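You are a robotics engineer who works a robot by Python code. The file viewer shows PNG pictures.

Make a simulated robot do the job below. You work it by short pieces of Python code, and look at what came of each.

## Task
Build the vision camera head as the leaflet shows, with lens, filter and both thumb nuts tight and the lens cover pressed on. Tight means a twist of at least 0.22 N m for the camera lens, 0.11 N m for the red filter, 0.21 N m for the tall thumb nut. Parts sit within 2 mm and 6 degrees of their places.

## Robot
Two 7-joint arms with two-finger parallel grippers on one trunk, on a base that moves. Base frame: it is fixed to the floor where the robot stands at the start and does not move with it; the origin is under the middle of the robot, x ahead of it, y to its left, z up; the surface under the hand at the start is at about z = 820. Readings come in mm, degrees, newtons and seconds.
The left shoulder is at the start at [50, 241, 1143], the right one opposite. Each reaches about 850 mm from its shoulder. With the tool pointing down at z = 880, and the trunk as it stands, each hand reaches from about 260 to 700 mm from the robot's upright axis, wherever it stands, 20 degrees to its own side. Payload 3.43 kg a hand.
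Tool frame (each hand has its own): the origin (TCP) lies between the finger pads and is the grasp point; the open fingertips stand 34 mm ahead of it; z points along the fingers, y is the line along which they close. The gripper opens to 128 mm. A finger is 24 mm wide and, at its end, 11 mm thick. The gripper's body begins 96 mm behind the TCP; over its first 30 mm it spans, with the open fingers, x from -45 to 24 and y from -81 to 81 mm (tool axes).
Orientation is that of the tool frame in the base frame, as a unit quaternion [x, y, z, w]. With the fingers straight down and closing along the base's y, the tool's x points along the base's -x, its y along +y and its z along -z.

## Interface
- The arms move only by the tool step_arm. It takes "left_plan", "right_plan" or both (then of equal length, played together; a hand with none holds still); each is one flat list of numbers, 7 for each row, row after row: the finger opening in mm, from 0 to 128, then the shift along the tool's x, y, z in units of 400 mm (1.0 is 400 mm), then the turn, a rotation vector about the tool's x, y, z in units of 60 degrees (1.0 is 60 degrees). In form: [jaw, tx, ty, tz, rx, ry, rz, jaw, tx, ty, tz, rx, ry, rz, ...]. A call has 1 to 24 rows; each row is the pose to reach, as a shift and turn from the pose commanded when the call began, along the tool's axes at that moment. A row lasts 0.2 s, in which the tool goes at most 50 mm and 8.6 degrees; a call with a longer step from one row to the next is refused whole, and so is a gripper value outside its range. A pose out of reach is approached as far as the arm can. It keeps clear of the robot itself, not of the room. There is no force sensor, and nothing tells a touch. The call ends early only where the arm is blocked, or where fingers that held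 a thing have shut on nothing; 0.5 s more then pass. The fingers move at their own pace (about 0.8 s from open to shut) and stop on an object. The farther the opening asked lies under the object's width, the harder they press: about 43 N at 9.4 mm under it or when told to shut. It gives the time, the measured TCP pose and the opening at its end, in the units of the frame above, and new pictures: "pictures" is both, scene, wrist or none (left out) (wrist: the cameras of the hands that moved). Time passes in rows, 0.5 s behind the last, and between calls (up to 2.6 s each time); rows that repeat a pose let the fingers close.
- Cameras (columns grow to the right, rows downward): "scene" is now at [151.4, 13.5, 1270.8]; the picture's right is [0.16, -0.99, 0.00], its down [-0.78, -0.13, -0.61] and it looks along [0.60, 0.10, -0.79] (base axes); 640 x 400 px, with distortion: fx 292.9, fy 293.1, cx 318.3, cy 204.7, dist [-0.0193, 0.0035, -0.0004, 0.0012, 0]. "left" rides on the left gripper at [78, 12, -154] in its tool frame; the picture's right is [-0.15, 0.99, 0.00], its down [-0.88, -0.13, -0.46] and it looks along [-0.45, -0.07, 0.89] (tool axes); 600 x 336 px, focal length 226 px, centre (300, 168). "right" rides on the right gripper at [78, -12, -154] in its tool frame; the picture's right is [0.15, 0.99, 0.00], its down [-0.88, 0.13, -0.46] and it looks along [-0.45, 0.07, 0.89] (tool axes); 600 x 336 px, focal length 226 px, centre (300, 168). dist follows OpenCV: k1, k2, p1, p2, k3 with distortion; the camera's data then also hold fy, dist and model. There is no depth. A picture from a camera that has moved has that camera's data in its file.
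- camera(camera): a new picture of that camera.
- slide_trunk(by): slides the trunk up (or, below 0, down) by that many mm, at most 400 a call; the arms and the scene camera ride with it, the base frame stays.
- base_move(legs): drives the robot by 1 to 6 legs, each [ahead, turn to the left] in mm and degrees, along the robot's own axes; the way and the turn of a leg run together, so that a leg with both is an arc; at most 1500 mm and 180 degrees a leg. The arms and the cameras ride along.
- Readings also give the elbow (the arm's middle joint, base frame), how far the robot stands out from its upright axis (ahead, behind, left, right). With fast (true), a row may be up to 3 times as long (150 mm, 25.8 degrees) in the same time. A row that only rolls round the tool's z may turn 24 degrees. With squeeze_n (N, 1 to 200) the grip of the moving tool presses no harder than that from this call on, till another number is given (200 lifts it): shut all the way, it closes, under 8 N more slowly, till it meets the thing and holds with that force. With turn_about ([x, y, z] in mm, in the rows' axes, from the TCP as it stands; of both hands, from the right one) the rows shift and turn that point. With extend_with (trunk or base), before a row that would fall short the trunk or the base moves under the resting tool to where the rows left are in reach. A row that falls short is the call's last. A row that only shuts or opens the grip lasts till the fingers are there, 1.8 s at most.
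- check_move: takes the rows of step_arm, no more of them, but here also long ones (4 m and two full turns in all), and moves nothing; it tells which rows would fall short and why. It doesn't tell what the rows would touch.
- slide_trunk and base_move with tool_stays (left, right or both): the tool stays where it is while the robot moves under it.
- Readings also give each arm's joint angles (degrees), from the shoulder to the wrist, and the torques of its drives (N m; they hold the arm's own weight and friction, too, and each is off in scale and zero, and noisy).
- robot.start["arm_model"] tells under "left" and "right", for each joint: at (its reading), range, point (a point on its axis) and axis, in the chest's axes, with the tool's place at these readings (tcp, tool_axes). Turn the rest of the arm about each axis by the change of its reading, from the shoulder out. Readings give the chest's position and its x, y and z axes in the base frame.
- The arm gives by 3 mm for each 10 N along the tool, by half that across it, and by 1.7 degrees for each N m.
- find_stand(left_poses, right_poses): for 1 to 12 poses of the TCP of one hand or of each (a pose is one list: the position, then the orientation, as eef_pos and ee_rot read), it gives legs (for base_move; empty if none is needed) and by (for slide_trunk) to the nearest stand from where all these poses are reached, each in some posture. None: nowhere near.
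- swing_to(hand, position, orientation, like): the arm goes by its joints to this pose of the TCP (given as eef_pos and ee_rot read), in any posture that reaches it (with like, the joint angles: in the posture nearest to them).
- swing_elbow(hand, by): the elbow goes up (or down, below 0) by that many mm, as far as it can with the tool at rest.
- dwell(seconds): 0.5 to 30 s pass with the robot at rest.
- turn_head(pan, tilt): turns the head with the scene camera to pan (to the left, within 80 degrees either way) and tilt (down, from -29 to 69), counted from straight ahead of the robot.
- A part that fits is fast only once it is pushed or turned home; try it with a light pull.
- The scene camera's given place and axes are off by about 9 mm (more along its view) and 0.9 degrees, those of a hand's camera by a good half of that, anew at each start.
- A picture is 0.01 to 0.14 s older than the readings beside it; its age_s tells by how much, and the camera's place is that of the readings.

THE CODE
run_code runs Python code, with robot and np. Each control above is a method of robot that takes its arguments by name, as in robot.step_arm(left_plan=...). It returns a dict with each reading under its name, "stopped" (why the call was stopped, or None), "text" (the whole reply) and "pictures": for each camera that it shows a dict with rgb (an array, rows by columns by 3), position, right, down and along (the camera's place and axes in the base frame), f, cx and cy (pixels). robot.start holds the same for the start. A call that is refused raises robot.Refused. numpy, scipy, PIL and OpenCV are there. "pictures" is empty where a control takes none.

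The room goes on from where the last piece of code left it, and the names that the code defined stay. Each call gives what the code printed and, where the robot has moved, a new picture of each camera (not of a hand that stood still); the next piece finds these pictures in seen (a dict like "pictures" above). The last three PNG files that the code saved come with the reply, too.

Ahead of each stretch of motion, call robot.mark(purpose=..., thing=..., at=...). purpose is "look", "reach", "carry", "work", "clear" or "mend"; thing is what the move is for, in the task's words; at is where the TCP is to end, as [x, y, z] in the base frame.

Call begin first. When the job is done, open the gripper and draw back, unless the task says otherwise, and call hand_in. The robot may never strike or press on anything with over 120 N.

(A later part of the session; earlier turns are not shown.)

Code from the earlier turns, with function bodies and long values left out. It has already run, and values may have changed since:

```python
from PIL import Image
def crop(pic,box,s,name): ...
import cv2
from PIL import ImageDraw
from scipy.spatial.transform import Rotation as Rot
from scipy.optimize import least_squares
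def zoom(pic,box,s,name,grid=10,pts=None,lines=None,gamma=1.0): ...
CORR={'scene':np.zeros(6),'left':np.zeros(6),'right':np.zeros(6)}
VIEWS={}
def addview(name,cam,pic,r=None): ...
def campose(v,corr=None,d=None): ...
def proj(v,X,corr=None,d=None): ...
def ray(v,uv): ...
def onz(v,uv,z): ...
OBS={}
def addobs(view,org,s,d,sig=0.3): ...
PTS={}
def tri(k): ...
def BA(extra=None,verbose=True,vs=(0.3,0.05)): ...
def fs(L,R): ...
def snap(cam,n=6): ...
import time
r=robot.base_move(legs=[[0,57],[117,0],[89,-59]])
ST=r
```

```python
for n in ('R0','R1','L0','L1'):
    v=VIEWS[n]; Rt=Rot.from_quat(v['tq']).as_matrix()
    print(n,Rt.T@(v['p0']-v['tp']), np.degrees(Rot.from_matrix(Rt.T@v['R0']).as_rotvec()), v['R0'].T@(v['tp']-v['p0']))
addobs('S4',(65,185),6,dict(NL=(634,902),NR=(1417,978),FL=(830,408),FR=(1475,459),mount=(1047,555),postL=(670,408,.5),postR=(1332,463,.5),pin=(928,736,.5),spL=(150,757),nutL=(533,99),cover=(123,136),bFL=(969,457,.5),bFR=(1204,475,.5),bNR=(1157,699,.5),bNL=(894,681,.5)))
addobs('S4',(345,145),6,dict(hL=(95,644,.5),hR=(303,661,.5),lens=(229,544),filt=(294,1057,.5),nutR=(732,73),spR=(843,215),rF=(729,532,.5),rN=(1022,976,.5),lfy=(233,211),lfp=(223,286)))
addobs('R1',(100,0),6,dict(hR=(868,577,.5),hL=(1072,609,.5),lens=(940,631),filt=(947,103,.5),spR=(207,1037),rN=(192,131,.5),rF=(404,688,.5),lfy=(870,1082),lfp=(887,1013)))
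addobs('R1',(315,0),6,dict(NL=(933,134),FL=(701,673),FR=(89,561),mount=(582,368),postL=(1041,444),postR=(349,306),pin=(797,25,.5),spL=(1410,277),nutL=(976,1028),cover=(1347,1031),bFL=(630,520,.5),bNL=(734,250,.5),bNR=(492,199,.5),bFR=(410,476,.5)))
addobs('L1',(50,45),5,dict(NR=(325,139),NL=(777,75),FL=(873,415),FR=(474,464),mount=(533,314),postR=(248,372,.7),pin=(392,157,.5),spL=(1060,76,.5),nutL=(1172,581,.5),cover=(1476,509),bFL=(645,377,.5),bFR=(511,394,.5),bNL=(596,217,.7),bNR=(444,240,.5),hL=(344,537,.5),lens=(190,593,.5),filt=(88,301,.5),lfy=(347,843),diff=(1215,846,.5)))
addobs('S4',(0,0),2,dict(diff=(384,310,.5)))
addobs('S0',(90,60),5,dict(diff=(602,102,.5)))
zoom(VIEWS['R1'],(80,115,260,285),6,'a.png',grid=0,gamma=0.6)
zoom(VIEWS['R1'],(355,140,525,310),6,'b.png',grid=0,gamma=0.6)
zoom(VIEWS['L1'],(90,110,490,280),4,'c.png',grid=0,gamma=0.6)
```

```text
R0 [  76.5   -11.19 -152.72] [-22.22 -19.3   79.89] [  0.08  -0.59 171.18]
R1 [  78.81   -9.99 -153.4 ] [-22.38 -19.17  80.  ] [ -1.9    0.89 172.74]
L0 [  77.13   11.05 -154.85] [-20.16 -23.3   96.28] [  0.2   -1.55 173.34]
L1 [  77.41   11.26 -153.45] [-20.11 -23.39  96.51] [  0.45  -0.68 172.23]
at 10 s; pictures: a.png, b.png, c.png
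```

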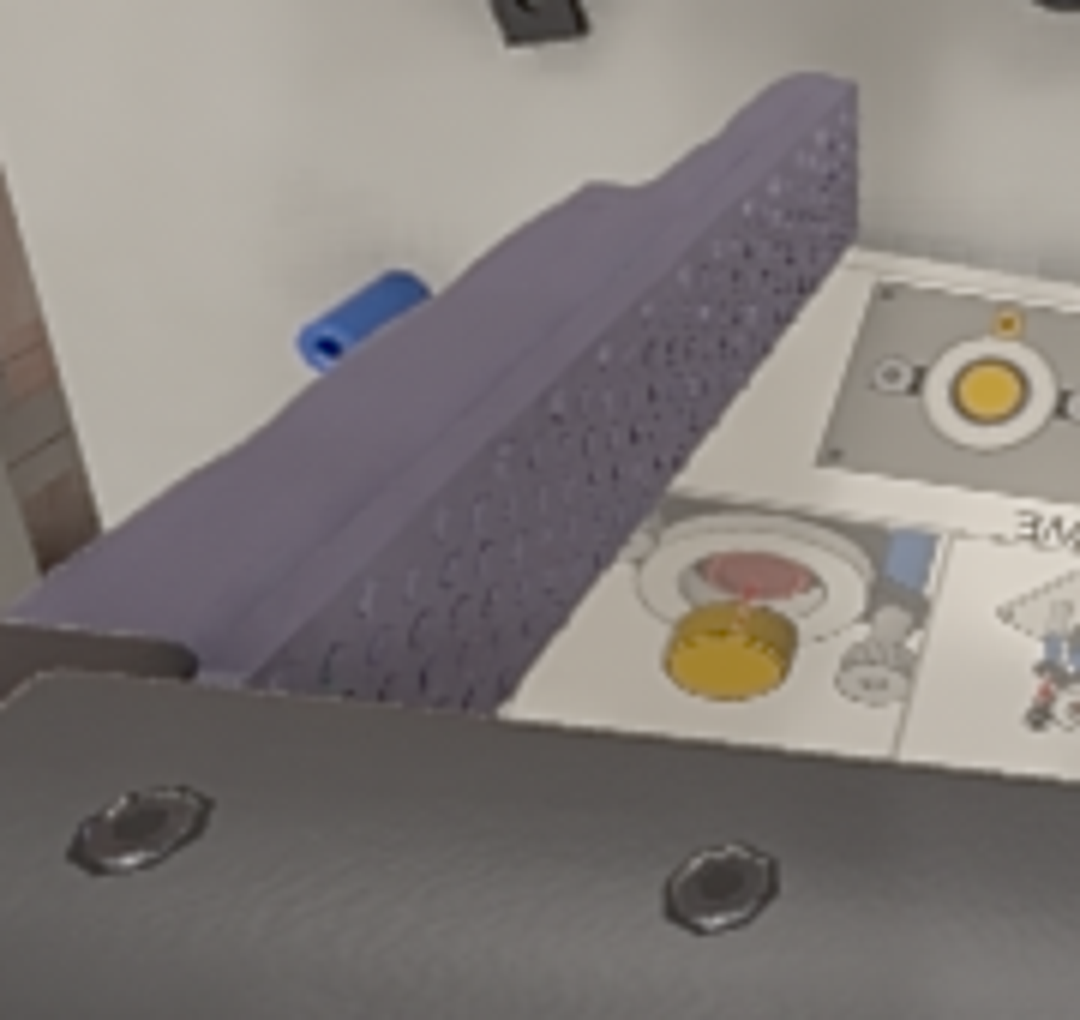

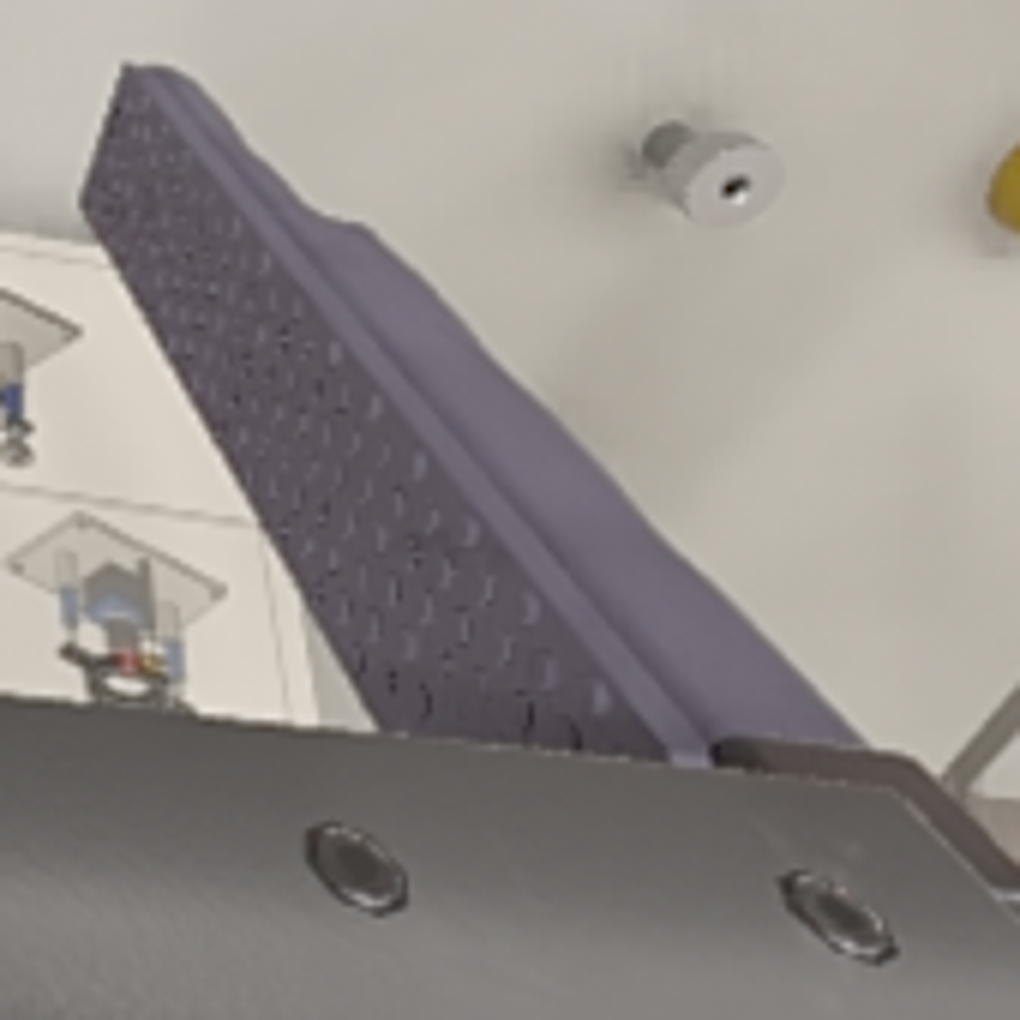

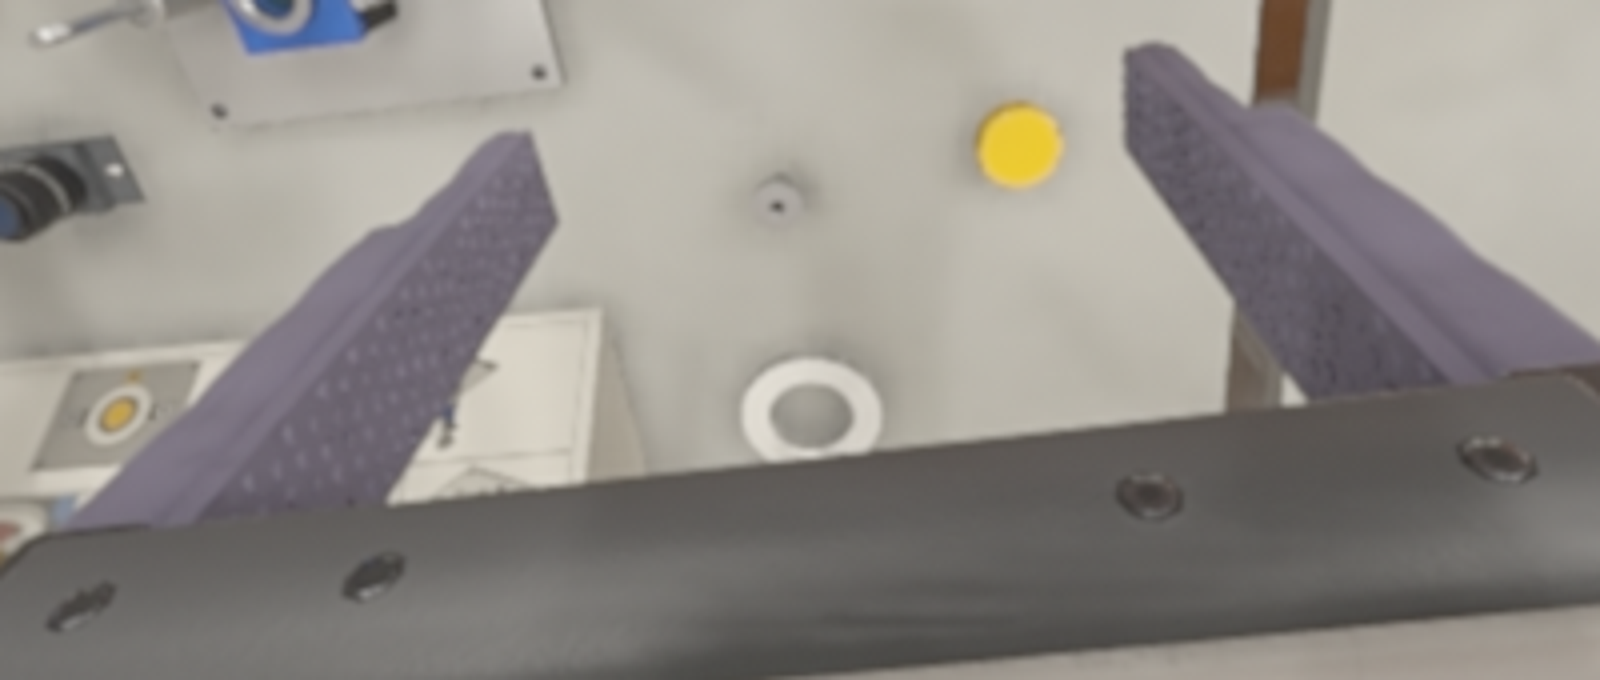

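```python
zoom(VIEWS['S4'],(265,0,485,165),6,'a.png',grid=0,gamma=0.6)
zoom(VIEWS['S1'],(280,115,480,270),6,'b.png',grid=0,gamma=0.6)
zoom(VIEWS['L1'],(0,115,120,260),7,'c.png',grid=0,gamma=0.6)
```

```text
at 10 s; pictures: a.png, b.png, c.png
```

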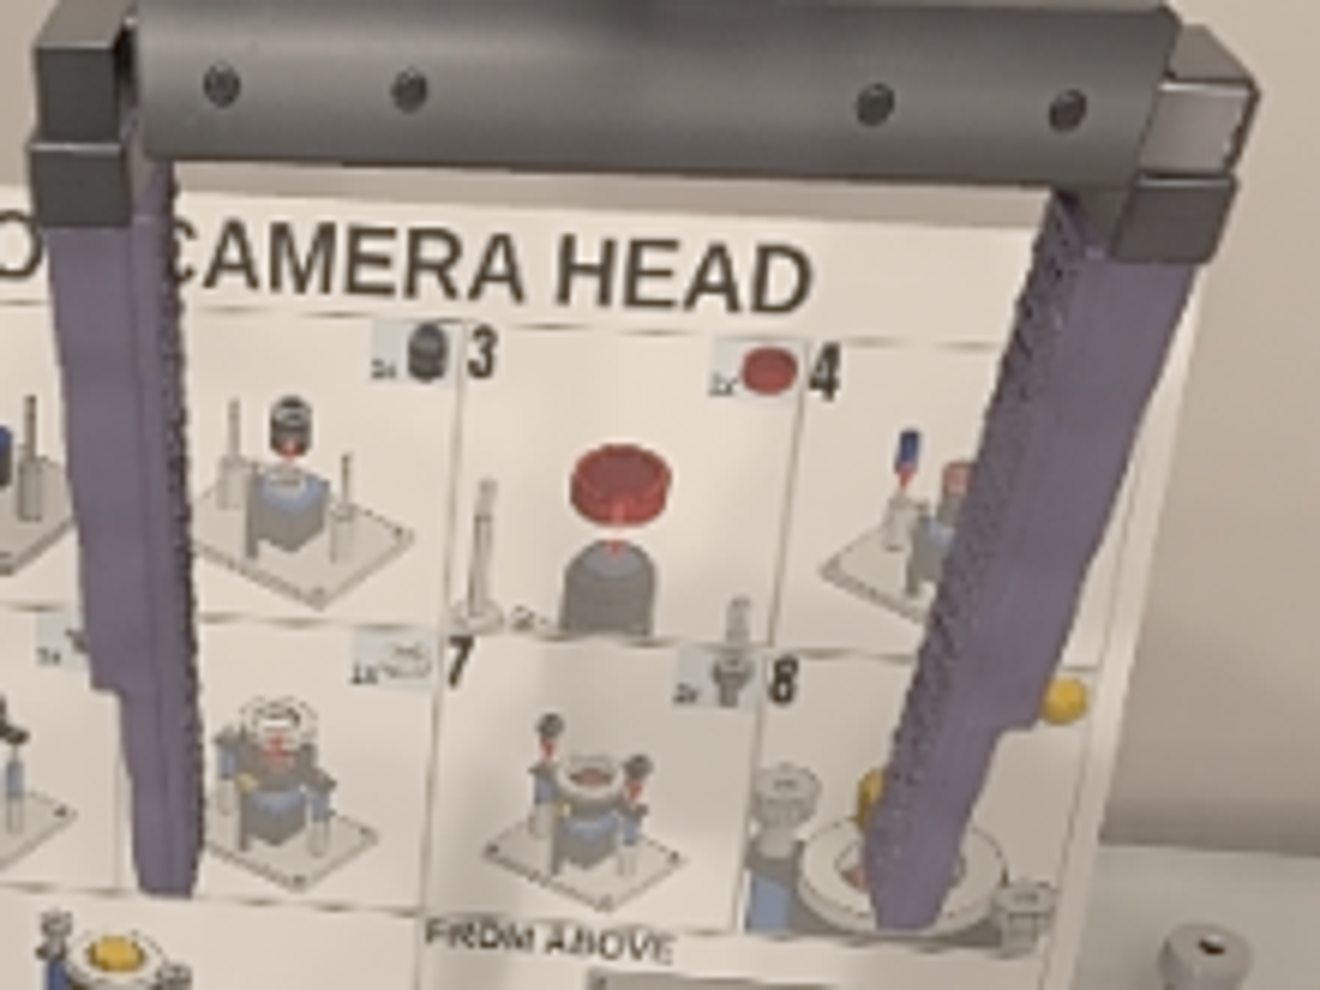

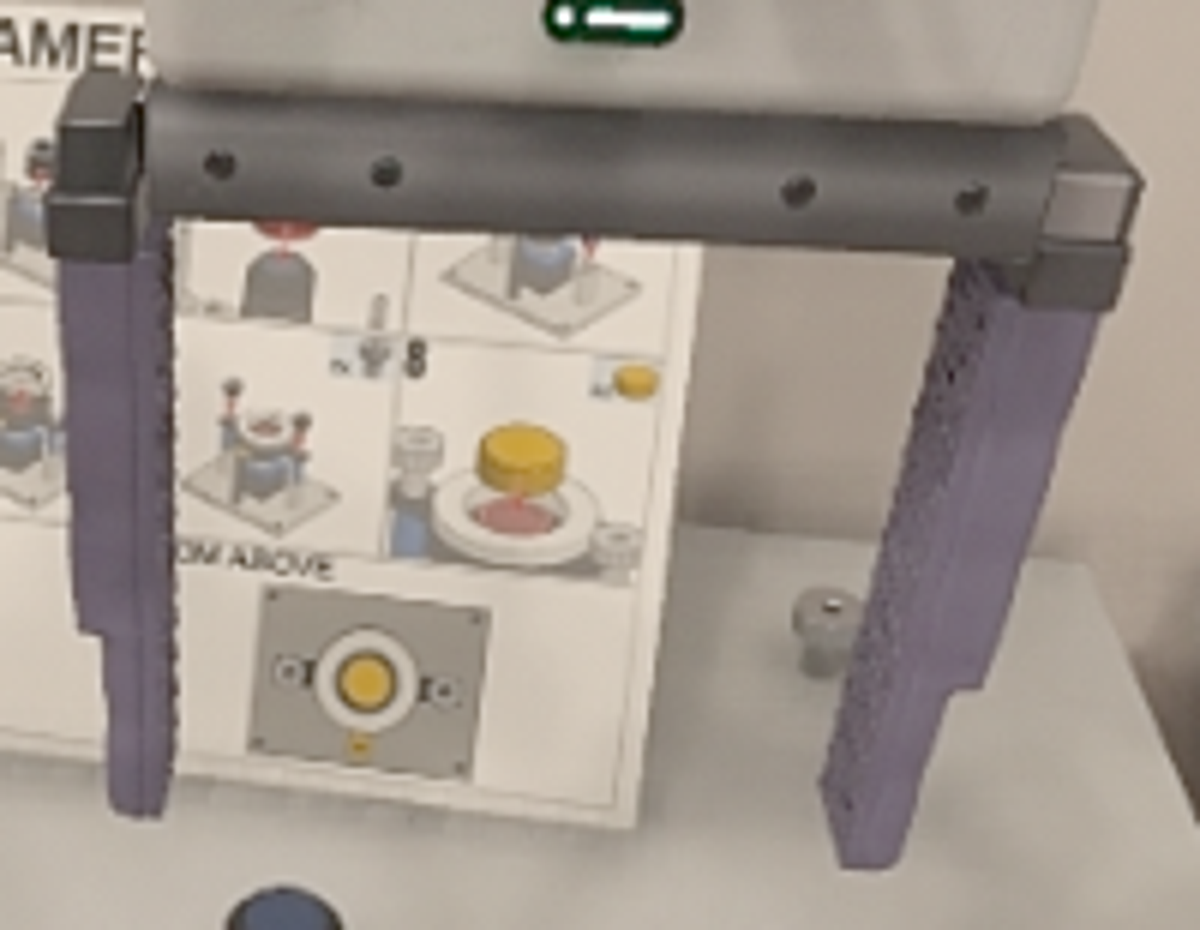

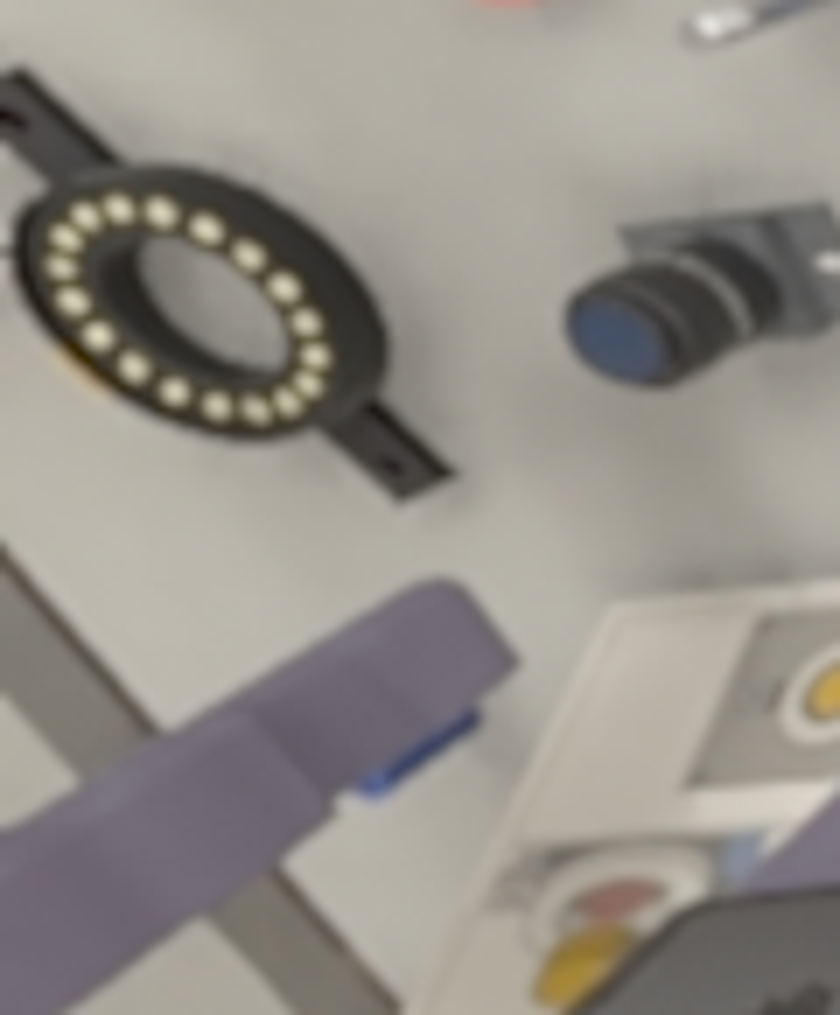

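```python
from scipy.sparse import lil_matrix
from scipy import ndimage as ndi
def nomext(cam):
    s=1 if cam=='left' else -1
    p=np.array([77.7,11.55*s,-153.6]); a=-p/np.linalg.norm(p); rt=np.cross([0,0,1.],p); rt/=np.linalg.norm(rt); dn=np.cross(a,rt)
    return p,np.array([rt,dn,a]).T
print([np.degrees(Rot.from_matrix(nomext(c)[1]).as_rotvec()) for c in ('right','left')])
def fuse(v):
    pc,Rc=nomext(v['cam']); R=np.array([v['right'],v['down'],v['along']]).T; U,S,Vt=np.linalg.svd(R); R=U@Vt
    Rt=Rot.concatenate([Rot.from_quat(v['tq']),Rot.from_matrix(R@Rc.T)]).mean().as_matrix()
    tp=0.5*(v['tp']+np.array(v['position'])-Rt@pc)
    v['p0']=tp+Rt@pc; v['R0']=Rt@Rc
for v in VIEWS.values():
    v['stand']=0 if v['name'] in ('S0','S1','S2','S3','R0','L0') else 1
    if v['cam']!='scene': fuse(v)
STAND={0:np.zeros(3),1:np.zeros(3)}; CURSTAND=1
def campose(v,corr=None,d=None,st=None):
    c=CORR[v['cam']] if corr is None else corr; d=v['d'] if d is None else d; st=STAND[v['stand']] if st is None else st
    p=v['p0']+v['R0']@(d[:3]+c[:3]); R=v['R0']@cv2.Rodrigues(np.radians(d[3:]+c[3:]))[0]
    if np.any(st):
        Z=cv2.Rodrigues(np.array([0,0,np.radians(st[2])]))[0]; p=Z@p+[st[0],st[1],0]; R=Z@R
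    return p,R
def toolpose(v,d=None,st=None):
    if isinstance(v,str): v=VIEWS[v]
    p,R=campose(v,np.zeros(6),d,st); pc,Rc=nomext(v['cam']); Rt=R@Rc.T; return p-Rt@pc,Rt
def pj(v,q):
    x=q[...,0]/q[...,2]; y=q[...,1]/q[...,2]
    if 'dist' in v:
        k1,k2,p1,p2,k3=v['dist']; r2=x*x+y*y; k=1+k1*r2+k2*r2*r2+k3*r2**3
        x,y=x*k+2*p1*x*y+p2*(r2+2*x*x), y*k+p1*(r2+2*y*y)+2*p2*x*y
    return np.stack([v['f']*x+v['cx']-.5, v.get('fy',v['f'])*y+v['cy']-.5],-1)
def proj(v,X,corr=None,d=None,st=None):
    if isinstance(v,str): v=VIEWS[v]
    p,R=campose(v,corr,d,st); return pj(v,(np.asarray(X,float)-p)@R)
def ray(v,uv):
    if isinstance(v,str): v=VIEWS[v]
    p,R=campose(v); uv=np.asarray(uv,float)
    K=np.array([[v['f'],0,v['cx']-.5],[0,v.get('fy',v['f']),v['cy']-.5],[0,0,1]])
    n=cv2.undistortPoints(uv.reshape(-1,1,2),K,np.array(v.get('dist',np.zeros(5)),float)).reshape(-1,2)
    return p,(np.c_[n,np.ones(len(n))]@R.T).reshape(uv.shape[:-1]+(3,))
def projt(cam,X,corr=None):
    c=CORR[cam] if corr is None else corr; pc,Rc=nomext(cam)
    return pj(VIEWS['R0' if cam=='right' else 'L0'],(np.asarray(X,float)-pc-Rc@c[:3])@(Rc@cv2.Rodrigues(np.radians(c[3:]))[0]))
G=np.array([14.,-106,60,33,11,64.1,34])
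def gpt(k,g):
    return {'s1':[g[0],-g[2],g[1]],'s2':[g[0],-g[3],g[1]],'s3':[g[0],g[3],g[1]],'s4':[g[0],g[2],g[1]],'a':[g[4],-g[5],g[6]],'b':[-g[4],-g[5],g[6]],'c':[g[4],g[5],g[6]],'d':[-g[4],g[5],g[6]]}[k]
TOBS=[]
def addt(view,hv,org,s,d):
    for k,p in d.items(): TOBS.append((view,hv,k,np.array([p[0]/s+org[0]-.5,p[1]/s+org[1]-.5]),p[2] if len(p)>2 else .3))
addt('right',None,(80,115),6,dict(s1=(141,829),s2=(722,887),a=(859,80,.5),b=(860,236,.5)))
addt('right',None,(355,140),6,dict(s3=(356,867),s4=(838,916),c=(124,63,.5),d=(78,205,.5)))
addt('left',None,(90,110),4,dict(s1=(82,606),s2=(374,576),s3=(1149,495),s4=(1497,459),a=(529,130,.5),b=(561,221,.5),c=(1123,51,.5),d=(1123,148,.5)))
addt('S4','R1',(265,0),6,dict(s4=(221,86),s3=(409,91),s2=(875,104),s1=(1067,109),b=(863,860,.7),a=(879,929,.7)))
addt('S1','R0',(280,115),6,dict(s4=(220,165),s3=(386,172),s2=(798,191),s1=(971,199),b=(819,786,.7),a=(839,868,.7)))
addt('L1','R1',(0,115),7,dict(d=(522,660,.7)))
addobs('S1',(280,115),6,dict(lfy=(366,682),lfp=(360,746),nutR=(832,605)))
EXTRA=[]
def BA(verbose=True,vs=(0.4,0.06),show=None):
    global G
    tr={k:tri(k) for k in sorted({k for _,k in OBS})}; names=[k for k in tr if tr[k] is not None]
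    cams=['scene','left','right']; vn=sorted({v for v,_ in OBS}); sts=[s for s in STAND if s!=CURSTAND]
    x0=np.r_[np.concatenate([CORR[c] for c in cams]),G,np.concatenate([STAND[s] for s in sts]),np.concatenate([PTS.get(k,tr[k]) for k in names]),np.concatenate([VIEWS[v]['d'] for v in vn])]
    o1=18+len(G); o2=o1+3*len(sts); o3=o2+3*len(names)
    byv={v:[k for k in names if (v,k) in OBS] for v in vn}
    idx={v:[names.index(k) for k in byv[v]] for v in vn}
    UV={v:np.array([OBS[v,k][0] for k in byv[v]]) for v in vn}; SG={v:np.array([OBS[v,k][1] for k in byv[v]]) for v in vn}
    def unpack(x):
        S={s:x[o1+3*i:o1+3*i+3] for i,s in enumerate(sts)}; S[CURSTAND]=np.zeros(3)
        return {c:x[6*i:6*i+6] for i,c in enumerate(cams)},x[18:o1],S,x[o2:o3].reshape(-1,3),dict(zip(vn,x[o3:].reshape(-1,6)))
    def tres(C,g,S,D):
        res=[]
        for v,hv,k,uv,s in TOBS:
            if hv is None: q=projt(v,gpt(k,g),C[v])
            else:
                p,R=toolpose(hv,D[hv],S[VIEWS[hv]['stand']]); V=VIEWS[v]; q=proj(V,p+R@gpt(k,g),C[V['cam']],D[v],S[V['stand']])
            res.append((q-uv)/s)
        return res
    def f(x):
        C,g,S,P,D=unpack(x); res=tres(C,g,S,D)
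        for v in vn:
            V=VIEWS[v]
            if byv[v]: res.append(((proj(V,P[idx[v]],C[V['cam']],D[v],S[V['stand']])-UV[v])/SG[v][:,None]).ravel())
            res.append(D[v]/np.array([vs[0]]*3+[vs[1]]*3)/(1.5 if V['cam']=='scene' else V.get('loose',1)))
        res.append(C['scene']/[5,5,8,.55,.55,.55])
        for c in cams[1:]: res.append(C[c]/[3,3,4,.35,.35,.35])
        for s in sts: res.append(S[s]/[2,2,.2])
        res.append((g[4:]-[11.5,64.1,34])/[1,.3,.5])
        Pd=dict(zip(names,P))
        z=np.array([Pd[k][2] for k in ['NL','NR','FL','FR']]); res.append((z-z.mean())/0.05)
        for e in EXTRA: res.append(np.atleast_1d(e(C,Pd)))
        return np.concatenate(res)
    s=least_squares(f,x0,loss='soft_l1',f_scale=2,max_nfev=15,ftol=1e-5); C,G,S,P,D=unpack(s.x)
    sd=np.sqrt(np.diag(np.linalg.inv(s.jac.T@s.jac))); sC,sG,sS,sP,_=unpack(sd)
    CORR.update(C); PTS.update(dict(zip(names,P))); STAND.update(S)
    for v in vn: VIEWS[v]['d']=D[v]
    if verbose:
        print('cost',round(s.cost,1),len(s.fun)-len(x0),'G',G,'stand',S)
        for c in cams: print(c,C[c],sC[c])
        print('tool res',np.array([np.linalg.norm(q) for q in tres(C,G,S,D)]))
        for i,k in enumerate(names):
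            if show is None or k in show: print(k,P[i],sP[i],' '.join('%s:%.1f'%(v,np.linalg.norm(proj(v,P[i])-OBS[v,k][0])) for v in vn if (v,k) in OBS))
EXTRA.append(lambda C,P:(P['postL'][2]-P['postR'][2])/0.05)
EXTRA.append(lambda C,P:((P['postL']+P['postR'])/2-P['mount'])[:2]/0.1)
t=time.time(); BA(); print(time.time()-t)
```

```text
[array([-22.32, -19.25,  79.91]), array([-20.03, -23.22,  96.42])]
cost 253.9 269 G [  20.01 -105.78   57.39   31.47   11.73   65.99   33.34] stand {0: array([-0.22, -0.06, -0.05]), 1: array([0., 0., 0.])}
scene [-0.08  3.79  5.97 -0.27  0.04 -0.77] [0.72 1.06 1.19 0.14 0.1  0.08]
left [ 4.65  5.99 -2.9  -0.1  -0.34 -0.23] [0.25 0.55 1.02 0.13 0.08 0.06]
right [-0.43  0.34  3.4   0.52  0.19 -0.01] [0.22 0.54 0.98 0.13 0.07 0.05]
tool res [ 0.17  0.41  1.63  0.98  0.45  0.63  0.91  1.31  0.98  0.54  0.73  0.29  0.96  1.22  3.4   1.86 14.01  8.71  2.64  8.3   1.38  0.37 12.9   8.69  2.03  6.63
  0.77  0.27  1.68]
FL [570.22 328.94 835.87] [0.93 0.63 1.17] L0:0.1 L1:0.1 R0:0.2 R1:0.1 S0:0.0 S1:0.2 S4:0.2
FR [556.58 141.78 835.87] [0.92 0.61 1.17] L1:0.4 R1:0.2 S0:0.1 S1:0.2 S4:0.2
NL [432.35 338.7  835.87] [0.88 0.61 1.17] L0:0.2 L1:0.4 R0:0.2 R1:0.4 S0:0.1 S1:0.3 S4:0.1
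NR [418.92 151.43 835.88] [0.86 0.59 1.17] L0:0.3 L1:0.4 R0:0.4 S0:0.0 S1:0.2 S4:0.4
bFL [526.2  267.58 884.82] [0.91 0.72 1.36] L0:0.4 L1:1.3 R0:0.0 R1:0.4 S0:0.4 S1:0.3 S4:0.4
bFR [521.23 208.16 886.02] [0.94 0.67 1.4 ] L0:0.1 L1:1.1 R1:1.2 S0:0.1 S1:0.4 S4:0.3
bNL [467.4  273.22 882.77] [0.89 0.76 1.43] L0:0.3 L1:1.0 R0:0.3 R1:0.7 S4:0.3
bNR [462.96 212.92 885.67] [0.85 0.65 1.28] L1:0.3 R0:0.4 R1:0.4 S0:0.7 S1:0.4 S4:1.3
cover [665.57 587.66 839.36] [1.29 1.24 1.67] L0:0.3 L1:0.7 R0:0.2 R1:0.6 S0:0.8 S1:0.1 S4:0.5
diff [837.41 428.82 833.69] [2.39 1.29 2.42] L1:0.4 S0:0.9 S4:0.4
filt [457.39  16.4  837.34] [0.94 0.8  1.52] L1:0.4 R0:0.1 R1:0.5 S0:0.3 S4:0.7
hL [580.41  54.11 828.75] [1.1  0.81 1.65] L1:0.4 R0:0.1 R1:0.4 S0:0.2 S4:0.3
hR [575.54  -5.91 829.34] [1.42 0.92 2.21] R0:0.2 R1:0.8 S0:0.2 S4:0.1
lens [577.05  23.85 883.85] [1.12 0.73 1.52] L1:1.0 R0:0.7 R1:1.1 S0:0.3 S4:0.9
lfp [713.28   1.96 844.53] [1.62 0.87 1.87] R0:0.3 R1:0.4 S0:0.2 S1:0.2 S4:0.2
lfy [728.48   0.43 865.12] [1.68 0.87 1.84] L1:1.7 R0:0.4 R1:0.6 S0:0.2 S1:0.1 S4:0.3
mount [494.25 240.18 894.96] [0.73 0.52 1.12] L0:0.0 L1:0.4 R0:0.0 R1:0.3 S0:0.4 S1:0.1 S4:0.4
nutL [667.23 443.61 858.49] [1.16 1.03 1.54] L0:0.6 L1:1.3 R0:0.2 R1:0.0 S0:0.3 S1:0.2 S4:0.1
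nutR [ 813.07 -198.81  857.93] [3.61 2.02 2.79] S0:0.5 S1:0.1 S4:0.4
pin [434.57 244.45 934.05] [0.77 0.57 1.11] L0:0.3 L1:0.3 R0:0.3 R1:0.3 S0:0.3 S1:0.4 S4:0.5
postL [499.16 312.   947.88] [0.82 0.65 1.09] L0:1.2 R0:0.4 R1:1.2 S0:0.1 S1:0.3 S4:0.2
postR [489.41 168.41 948.27] [0.73 0.54 1.09] L1:0.8 R0:0.6 R1:0.5 S0:0.2 S1:0.4 S4:1.2
rF [ 622.22 -145.43  832.43] [1.56 1.43 2.24] R0:0.4 R1:0.4 S0:0.3 S4:0.2
rN [ 481.24 -175.62  834.38] [1.22 1.4  2.04] R0:0.1 R1:1.1 S0:0.6 S4:1.0
spL [453.67 451.33 863.57] [0.91 0.77 1.32] L0:0.1 L1:0.9 R0:0.2 R1:0.4 S0:0.1 S1:0.3 S4:0.4
spR [ 731.79 -207.82  864.38] [1.98 1.91 2.33] R0:0.5 R1:0.0 S4:0.2
3.7193126678466797
at 10 s; pictures: none, as the robot has not moved
```

```python
import scipy.optimize as so
class Sol: pass
def GN(f,x0,loss=None,f_scale=2,max_nfev=15,ftol=1e-5):
    x=x0.copy()
    for it in range(12):
        r=f(x); J=np.empty((len(r),len(x)))
        for i in range(len(x)):
            y=x.copy(); y[i]+=1e-3; J[:,i]=(f(y)-r)/1e-3
        dx=np.zeros(len(x)); w=np.ones(len(r))
        for k in range(15):
            dx=-np.linalg.solve((J.T*w)@J,(J.T*w)@r); w=1/np.sqrt(1+((r+J@dx)/f_scale)**2)
        x=x+dx
        if np.abs(dx).max()<0.03: break
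    s=Sol(); s.x=x; s.fun=f(x); s.jac=J*np.sqrt(w)[:,None]; s.cost=0.5*np.sum(s.fun**2); return s
least_squares=GN
t=time.time(); BA(); print(time.time()-t)
```

```text
cost 78.5 269 G [  24.1  -106.5    53.4    29.31   11.61   65.34   33.84] stand {0: array([ 0.17, -0.34,  0.04]), 1: array([0., 0., 0.])}
scene [ 0.61  4.19  8.66 -0.33 -0.11 -0.81] [0.61 0.93 1.01 0.12 0.09 0.08]
left [ 3.17  4.21 -0.31 -0.31 -0.11 -0.25] [0.16 0.47 0.8  0.12 0.07 0.05]
right [ 0.41 -1.17  5.68  0.2   0.15 -0.05] [0.16 0.46 0.79 0.12 0.06 0.05]
tool res [0.23 0.21 1.12 0.51 0.26 0.08 0.64 0.83 0.63 0.36 0.26 0.47 1.07 0.69 1.32 0.35 0.52 0.62 0.51 1.15 0.76 1.13 0.55 0.29 0.17 0.37 0.93 0.61 4.7 ]
FL [571.34 330.33 833.41] [0.83 0.57 1.03] L0:0.2 L1:0.2 R0:0.1 R1:0.0 S0:0.1 S1:0.2 S4:0.1
FR [558.08 143.02 833.41] [0.81 0.55 1.03] L1:0.3 R1:0.1 S0:0.1 S1:0.1 S4:0.1
NL [433.49 339.71 833.4 ] [0.76 0.55 1.03] L0:0.2 L1:0.2 R0:0.2 R1:0.2 S0:0.1 S1:0.2 S4:0.2
NR [420.45 152.35 833.4 ] [0.73 0.53 1.03] L0:0.1 L1:0.0 R0:0.2 S0:0.0 S1:0.0 S4:0.2
bFL [527.1  268.43 883.01] [0.78 0.62 1.17] L0:0.6 L1:1.0 R0:0.0 R1:0.5 S0:0.4 S1:0.3 S4:0.3
bFR [523.27 209.76 882.51] [0.78 0.59 1.19] L0:0.5 L1:0.4 R1:1.1 S0:0.2 S1:0.3 S4:0.5
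bNL [468.22 273.54 881.4 ] [0.75 0.68 1.26] L0:0.8 L1:0.4 R0:0.2 R1:0.3 S4:0.2
bNR [464.25 213.77 883.22] [0.73 0.59 1.15] L1:0.5 R0:0.5 R1:0.4 S0:0.7 S1:0.5 S4:1.4
cover [666.11 589.5  837.34] [1.1  0.95 1.39] L0:0.1 L1:0.2 R0:0.0 R1:0.5 S0:0.7 S1:0.2 S4:0.3
diff [837.52 430.83 833.84] [2.23 1.19 2.12] L1:0.1 S0:0.2 S4:0.2
filt [459.38  17.43 834.02] [0.82 0.73 1.38] L1:0.2 R0:0.1 R1:0.2 S0:0.1 S4:0.3
hL [582.44  55.43 825.42] [1.   0.74 1.53] L1:0.2 R0:0.1 R1:0.4 S0:0.1 S4:0.3
hR [578.18  -4.91 825.52] [1.24 0.84 2.02] R0:0.3 R1:0.3 S0:0.1 S4:0.1
lens [580.45  25.08 879.06] [0.81 0.64 1.2 ] L1:0.1 R0:0.7 R1:0.1 S0:0.1 S4:0.4
lfp [713.46   3.7  843.71] [1.44 0.77 1.67] R0:0.1 R1:0.0 S0:0.1 S1:0.1 S4:0.1
lfy [726.73   2.48 865.99] [1.11 0.76 1.3 ] L1:0.3 R0:0.2 R1:0.1 S0:0.2 S1:0.2 S4:0.1
mount [495.48 241.33 892.35] [0.61 0.46 0.97] L0:0.1 L1:0.5 R0:0.2 R1:0.2 S0:0.4 S1:0.1 S4:0.2
nutL [668.61 445.99 855.75] [1.02 0.85 1.31] L0:0.5 L1:0.7 R0:0.1 R1:0.0 S0:0.3 S1:0.0 S4:0.2
nutR [ 813.75 -195.59  857.06] [3.32 1.82 2.54] S0:0.2 S1:0.2 S4:0.1
pin [435.87 245.51 931.13] [0.65 0.53 0.98] L0:0.2 L1:0.2 R0:0.2 R1:0.3 S0:0.4 S1:0.1 S4:0.2
postL [500.49 313.44 945.55] [0.65 0.57 0.92] L0:1.3 R0:0.1 R1:0.5 S0:0.3 S1:0.4 S4:0.2
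postR [490.5  169.28 945.55] [0.61 0.47 0.92] L1:0.9 R0:0.4 R1:0.2 S0:0.2 S1:0.2 S4:0.6
rF [ 624.48 -144.14  829.27] [1.47 1.33 2.11] R0:0.2 R1:0.2 S0:0.1 S4:0.1
rN [ 484.54 -175.73  828.4 ] [0.98 1.23 1.71] R0:0.2 R1:0.1 S0:0.6 S4:0.2
spL [454.64 452.93 860.62] [0.79 0.67 1.13] L0:0.2 L1:0.2 R0:0.1 R1:0.1 S0:0.1 S1:0.2 S4:0.1
spR [ 733.58 -205.61  861.99] [1.79 1.66 2.07] R0:0.1 R1:0.1 S4:0.2
1.1254749298095703
at 10 s; pictures: none, as the robot has not moved
```

```python
TOBS.pop()
TH=np.linspace(0,2*np.pi,73)
def circ(c,r,z=None,R=None,th=TH):
    c=np.array([c[0],c[1],c[2] if z is None else z],float); q=np.c_[r*np.cos(th),r*np.sin(th),0*th]
    return c+(q if R is None else q@R.T)
def edges(v,c,r,win=1.5,sign=0,chan=None,th=None,R=None):
    if isinstance(v,str): v=VIEWS[v]
    th=np.linspace(0,2*np.pi,60,endpoint=False) if th is None else np.radians(th)
    uv=proj(v,circ(c,r,th=th,R=R)); tg=proj(v,circ(c,r,th=th+.01,R=R))-uv; n=np.c_[tg[:,1],-tg[:,0]]; n/=np.linalg.norm(n,axis=1)[:,None]
    n*=np.sign(np.sum(n*(uv-proj(v,np.array(c,float))),1))[:,None]
    s=np.arange(-win-.5,win+.51,.1); P=uv[:,None]+n[:,None]*s[None,:,None]
    im=np.asarray(v['rgb'],float)
    I=np.stack([ndi.map_coordinates(im[...,k],[P[...,1],P[...,0]],order=3,mode='nearest') for k in range(3)],-1)
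    g=I[:,10:]-I[:,:-10]; ss=s[5:-5]
    g=np.linalg.norm(g,axis=-1) if sign==0 else sign*(g@np.array(chan if chan is not None else [.58,.58,.58]))
    j=g.argmax(1); ok=(j>0)&(j<len(ss)-1)&(g.max(1)>0.25*np.median(g.max(1)))&(uv[:,0]>2)&(uv[:,1]>2)&(uv[:,0]<im.shape[1]-3)&(uv[:,1]<im.shape[0]-3)
    return (uv+n*ss[j][:,None])[ok]
def fitc(v,c,r,win=1.5,sign=0,chan=None,th=None,fixr=False,R=None):
    c=np.array(c,float); RR=np.eye(3) if R is None else R
    for w in (win,min(win,1.2),min(win,1.)):
        e=edges(v,c,r,w,sign,chan,th,R)
        if len(e)<6: return c,r,9,0
        p,d=ray(v,e); X=((p+d*(((c-p)@RR[:,2])/(d@RR[:,2]))[:,None]-c)@RR)[:,:2]
        s=so.least_squares(lambda x:np.linalg.norm(X-x[:2],axis=1)-(r if fixr else x[2]),[0,0,r],loss='cauchy',f_scale=.3)
        c=c+RR[:,:2]@s.x[:2]; r=r if fixr else s.x[2]
    return c,round(r,2),round(float(np.median(np.abs(s.fun))),2),len(e)
def tiles(items,name,size=480,cols=3,gamma=0.7):
    ims=[]
    for v,c,half,L in items:
        V=VIEWS[v]; u=proj(V,np.array(c,float)); p,R=campose(V); h=max(8,int(half*V['f']/((np.array(c)-p)@R[:,2])))
        b=(int(u[0])-h,int(u[1])-h,int(u[0])+h,int(u[1])+h)
        im=zoom(V,b,size/(2*h),'/tmp/t.jpg',grid=0,lines=[proj(V,np.array(l,float)) for l in L]); ImageDraw.Draw(im).text((3,3),'%s org %s s %.3f'%(v,b[:2],size/(2*h)),fill=(255,255,0)); ims.append(im)
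    W=Image.new('RGB',(size*min(cols,len(ims)),size*((len(ims)-1)//cols+1)))
    for i,im in enumerate(ims): W.paste(im,(size*(i%cols),size*(i//cols)))
    W.save(name)
for v in ('S0','S4','R0','R1','L1'):
    print(v,'mount out',fitc(v,PTS['mount'],20,2,-1,[1,0,0]),'in',fitc(v,PTS['mount'],13,2,1,[1,0,0]))
    print('   filt glass',fitc(v,PTS['filt'],16,2,1,[1,0,0]),'lens glass',fitc(v,PTS['lens'],13,2,-1,[0,0,1]))
    print('   cover',fitc(v,PTS['cover'],23,2),'sp',fitc(v,PTS['spL'],4,1.5,1,[0,0,1]))
c=PTS['lens']; L=[circ(c,13),circ(c,16),circ(c,18,873),circ(c,18,836)]
f_=PTS['filt']; LF=[circ(f_,21,835),circ(f_,21,821)]
tiles([(v,c-[0,0,25],50,L) for v in ('S4','R0','L1')]+[(v,f_-[0,0,5],35,LF) for v in ('S4','S0','L1')],'a.png',gamma=.5)
tiles([(v,c-[0,0,25],50,[]) for v in ('S4','R0','L1','S3','S1','R1')],'b.png',gamma=.45)
```

```text
S0 mount out (array([495.96, 241.55, 892.35]), np.float64(19.05), 0.23, 57) in (array([494.83, 240.96, 892.35]), np.float64(12.62), 0.2, 60)
   filt glass (array([459.12,  17.42, 834.02]), np.float64(16.34), 0.2, 60) lens glass (array([578.65,  24.81, 879.06]), np.float64(13.72), 0.29, 54)
   cover (array([665.8 , 588.65, 837.34]), np.float64(24.59), 0.36, 55) sp (array([453.94, 451.57, 860.62]), np.float64(3.9), 0.18, 60)
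S4 mount out (array([495.68, 241.38, 892.35]), np.float64(19.13), 0.13, 60) in (array([495.03, 241.38, 892.35]), np.float64(12.95), 0.16, 60)
   filt glass (array([458.85,  17.82, 834.02]), np.float64(16.35), 0.14, 60) lens glass (array([581.28,  24.92, 879.06]), np.float64(12.83), 0.4, 57)
   cover (array([665.87, 588.68, 837.34]), np.float64(24.33), 0.46, 60) sp (array([454.32, 452.34, 860.62]), np.float64(4.6), 0.15, 60)
R0 mount out (array([496.3 , 241.94, 892.35]), np.float64(19.34), 0.18, 60) in (array([495.87, 241.59, 892.35]), np.float64(12.65), 0.21, 60)
   filt glass (array([459.84,  17.87, 834.02]), np.float64(16.21), 0.16, 60) lens glass (array([579.55,  25.33, 879.06]), np.float64(14.0), 0.31, 52)
   cover (array([666.07, 589.19, 837.34]), np.float64(23.89), 0.29, 57) sp (array([455.  , 452.82, 860.62]), np.float64(3.88), 0.22, 60)
R1 mount out (array([496.03, 241.58, 892.35]), np.float64(19.36), 0.13, 60) in (array([496.01, 241.6 , 892.35]), np.float64(13.22), 0.13, 60)
   filt glass (array([460.01,  17.85, 834.02]), np.float64(16.45), 0.13, 60) lens glass (array([581.4 ,  24.28, 879.06]), np.float64(14.29), 0.31, 60)
   cover (array([666.73, 588.74, 837.34]), np.float64(24.25), 0.35, 55) sp (array([455.28, 452.29, 860.62]), np.float64(4.05), 0.13, 55)
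L1 mount out (array([496.3 , 240.78, 892.35]), np.float64(19.58), 0.01, 56) in (array([496.06, 241.46, 892.35]), np.float64(11.93), 0.21, 60)
   filt glass (array([460.35,  17.42, 834.02]), np.float64(15.53), 0.2, 60) lens glass (array([579.5 ,  27.48, 879.06]), np.float64(12.46), 0.28, 56)
   cover (array([666.81, 589.63, 837.34]), np.float64(24.01), 0.25, 60) sp (array([455.04, 452.83, 860.62]), np.float64(4.06), 0.0, 60)
at 10 s; pictures: a.png, b.png
```

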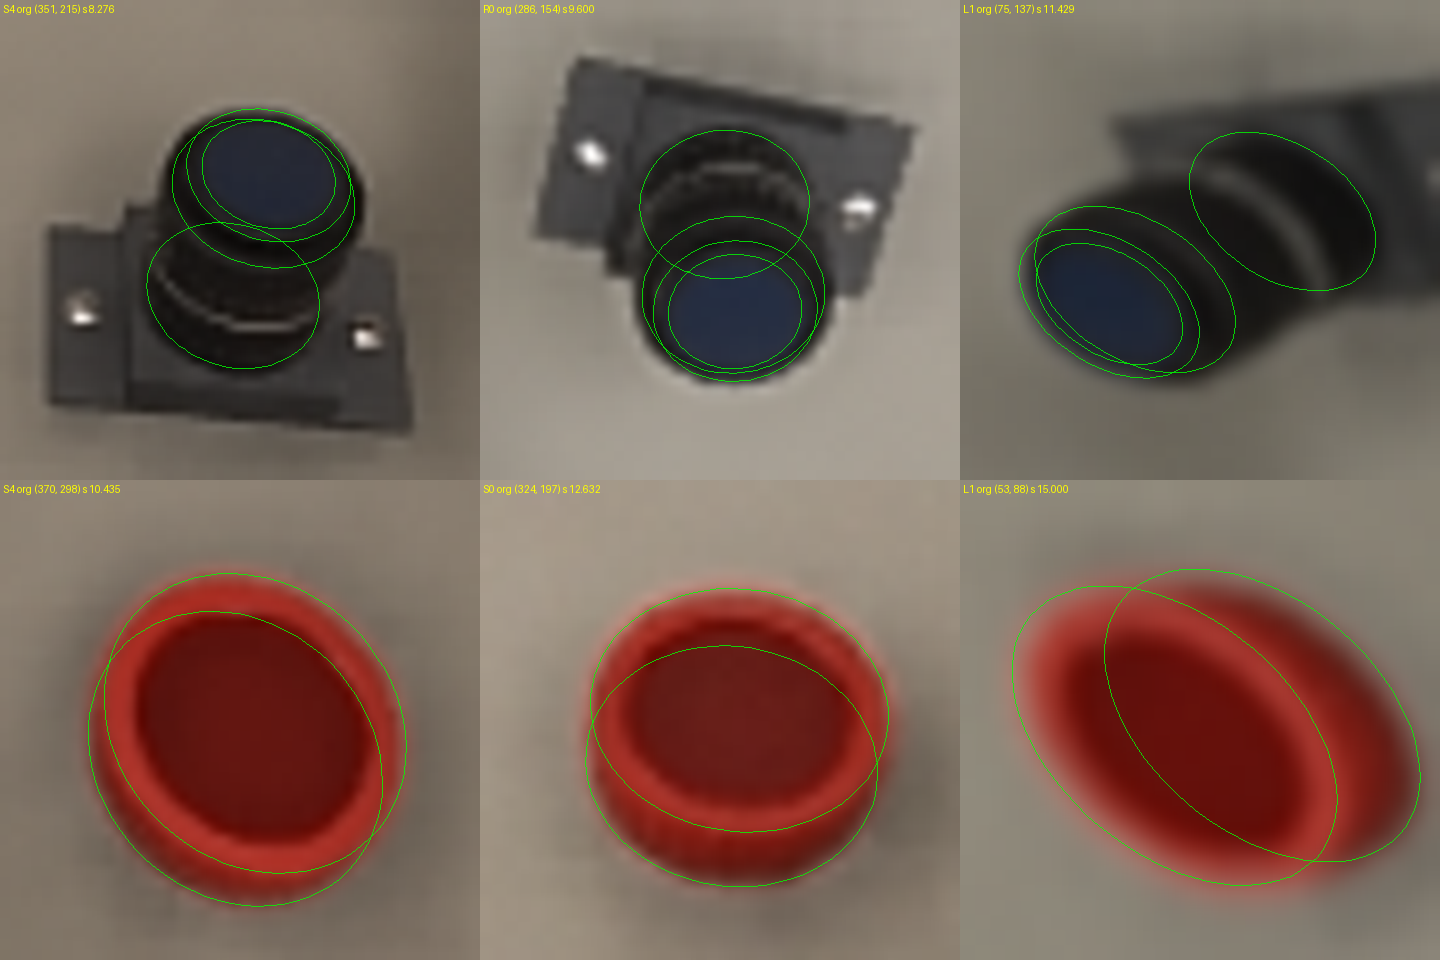

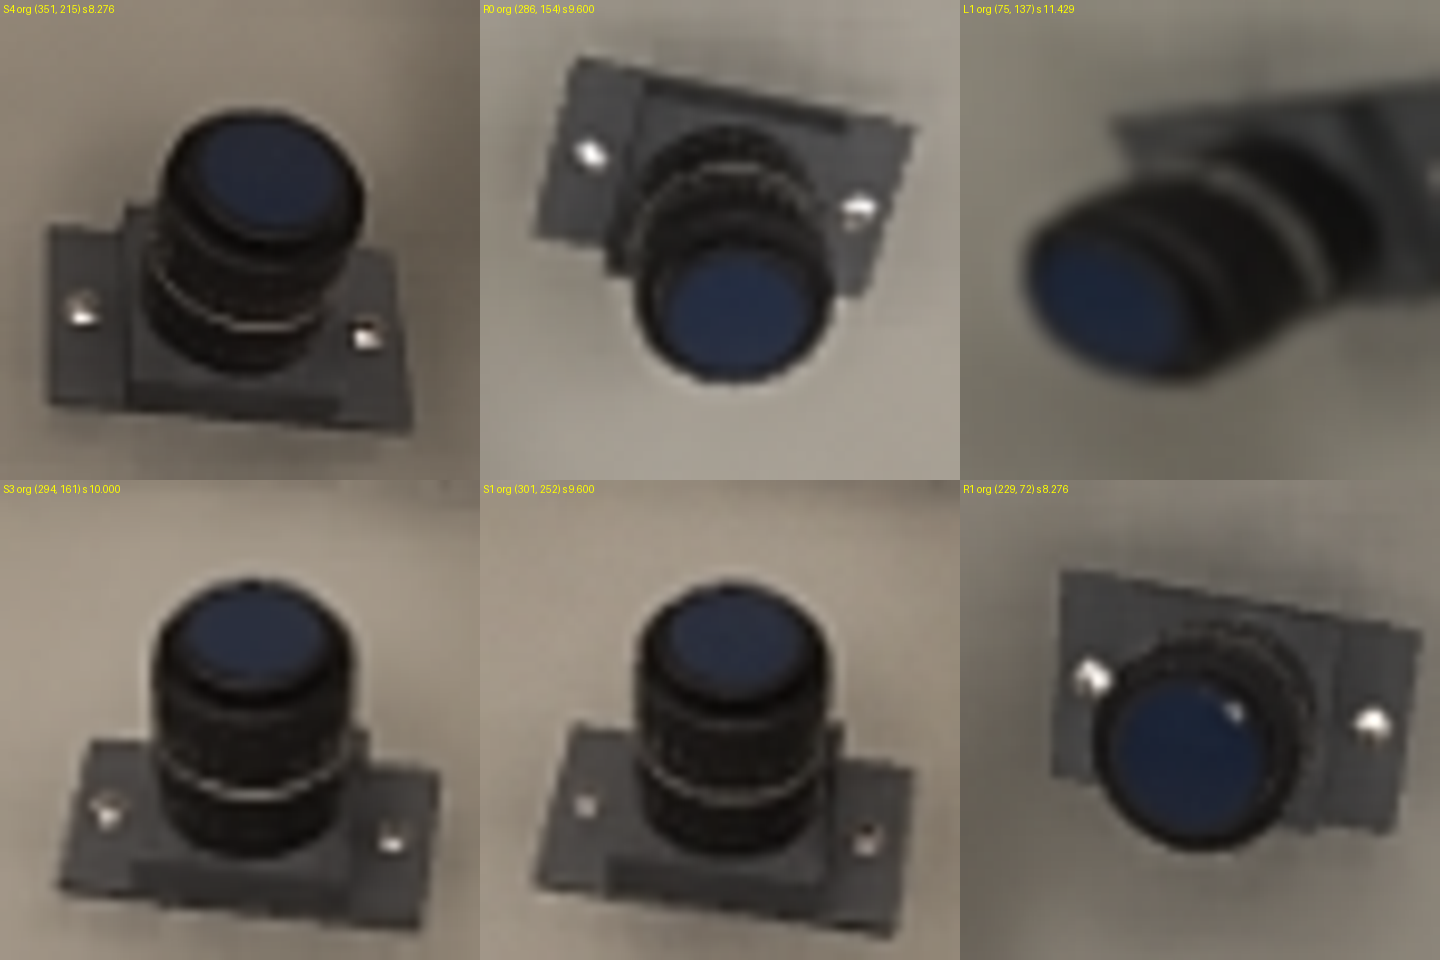

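```python
RD=np.diag([-1.,1,-1])
def ori(yaw,lean=0,az=None):
    R=Rot.from_euler('z',yaw,degrees=True).as_matrix()@RD
    a=np.radians(yaw if az is None else az)
    return Rot.from_rotvec(np.radians(lean)*np.array([np.sin(a),-np.cos(a),0])).as_matrix()@R
CMD={'right':[toolpose('R1')[0],ori(-2.73),128.],'left':[toolpose('L1')[0],ori(-2.73),128.]}
print(CMD['right'][0],CMD['left'][0], ori(0,20)[:,2])
LOG=[]; LAST=ST
def rows_of(h,poses):
    p0,R0,_=CMD[h]; out=[]
    for p,R,w in poses:
        out+= [float(w)]+list(R0.T@(np.asarray(p)-p0)/400)+list(np.degrees(Rot.from_matrix(R0.T@R).as_rotvec())/60)
    return [float(x) for x in out]
def report(h,r):
    p=np.array(r[h+'_eef_pos']); R=Rot.from_quat(r[h+'_ee_rot']).as_matrix()
    e=np.degrees(Rot.from_matrix(R@CMD[h][1].T).as_rotvec())
    print(h,'t',r['time_s'],'stop',r['stopped'],'cmd',CMD[h][0],'err',p-CMD[h][0],'rot err',e,'yaw %.1f'%np.degrees(np.arctan2(-R[0,1],R[1,1])),'w',r[h+'_width'])
    print('    q',r[h+'_joint angles'],'tau',r[h+'_joint torques'])
def play(h,poses,**kw):
    global LAST
    for i in range(0,len(poses),24):
        ch=poses[i:i+24]; r=robot.step_arm(**{h+'_plan':rows_of(h,ch)},**kw); LAST=r
        CMD[h]=[np.array(ch[-1][0],float),ch[-1][1],ch[-1][2]]; LOG.append((h,CMD[h],r)); report(h,r)
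        if r['stopped']: print(r['text']); raise RuntimeError('stopped')
    return r
def path(start,wps,v=40,a=7.5,rad=25,n=None,jaw=(0,1)):
    # wps: list of (p,R); rounded corners, eased ends; opening goes to wps[-1][2] over the part 'jaw' of the way
    P=[np.array(start[0],float)]+[np.array(w[0],float) for w in wps]; Rs=[start[1]]+[w[1] for w in wps]; Ws=[start[2]]+[w[2] for w in wps]
    dp=[];dR=[];dW=[]
    def at(i,t):
        rv=Rot.from_matrix(Rs[i+1]@Rs[i].T).as_rotvec(); return P[i]+(P[i+1]-P[i])*t,Rot.from_rotvec(rv*t).as_matrix()@Rs[i],Ws[i]+(Ws[i+1]-Ws[i])*t
    def mix(A,B,t):
        rv=Rot.from_matrix(B[1]@A[1].T).as_rotvec(); return A[0]+(B[0]-A[0])*t,Rot.from_rotvec(rv*t).as_matrix()@A[1],A[2]+(B[2]-A[2])*t
    m=len(wps); fr=[min(.45,rad/max(np.linalg.norm(P[i+1]-P[i]),1e-6)) for i in range(m)]; S=[]
    for i in range(m):
        t0=fr[i] if i>0 else 0; t1=1-fr[i] if i<m-1 else 1
        S+=[at(i,t) for t in np.linspace(t0,t1,20)]
        if i<m-1:
            A,B,C=at(i,t1),at(i,1),at(i+1,fr[i+1]); S+=[mix(mix(A,B,t),mix(B,C,t),t) for t in np.linspace(0,1,14)[1:-1]]
    c=np.r_[0,np.cumsum([max(np.linalg.norm(S[i+1][0]-S[i][0])/v,np.degrees(Rot.from_matrix(S[i+1][1]@S[i][1].T).magnitude())/a,1e-9) for i in range(len(S)-1)])]
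    N=n or int(np.ceil(c[-1]+1.3)); N=max(N,2)
    st=np.ones(N); st[0]=.55; st[-1]=.4
    if N>3: st[-2]=.8
    out=[]
    for s in np.cumsum(st)/st.sum()*c[-1]:
        j=min(np.searchsorted(c,s),len(S)-1); out.append(mix(S[j-1],S[j],np.clip((s-c[j-1])/(c[j]-c[j-1]),0,1)))
    out[-1]=(P[-1],Rs[-1],Ws[-1]); return out
def go(h,wps,sq=None,**kw):
    return play(h,path(CMD[h],wps,**kw),**({'squeeze_n':sq} if sq else {}))
def chk(h,poses):
    r=robot.check_move(**{h+'_plan':rows_of(h,poses)}); print(r['text']); return r
CNT={'right':1,'left':1,'scene':4}
def look(cam,n=4):
    CNT[cam]+=1; nm=cam[0].upper()+str(CNT[cam]); v=addview(nm,cam,snap(cam,n),LAST); v['stand']=CURSTAND
    if cam!='scene': fuse(v); v['cmd']=CMD[cam]
    return nm
chk('right',[((580.3,25.2,935),ori(0),64),((580.3,25.2,876),ori(0),64),((580.3,25.2,1010),ori(0),64),((495.8,241.4,1010),ori(70),64),((495.8,241.4,945),ori(70),64)])
robot.mark(purpose="reach", thing="camera lens", at=[580.3,25.2,876])
go('right',[((580.3,25.2,975),ori(10),64),((580.3,25.2,930),ori(10),64)])
a=look('right'); b=look('scene'); print(a,b)
zoom(VIEWS[a],(0,0,600,336),2.5,'a.png',grid=0,pts=[proj(a,p) for p in PTS.values()],lines=[proj(a,circ(PTS['lens'],14)),proj(a,circ(PTS['lens'],20,870))])
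```

```text
[ 578.33   91.5  1092.11] [ 526.57  509.23 1168.18] [ 0.34  0.   -0.94]
every row is in reach
right t 12.0 stop None cmd [580.3  25.2 930. ] err [ 0.5 -1.3  0.1] rot err [ 0.1   0.12 -0.13] yaw 9.9 w 64.0
    q [102.0, 27.1, -100.5, 99.5, -80.3, 83.4, -121.8] tau [14.29, 0.43, 5.93, -1.16, -0.03, 0.03, 0.07]
R2 S5
at 12 s; pictures: scene, right, a.png
```

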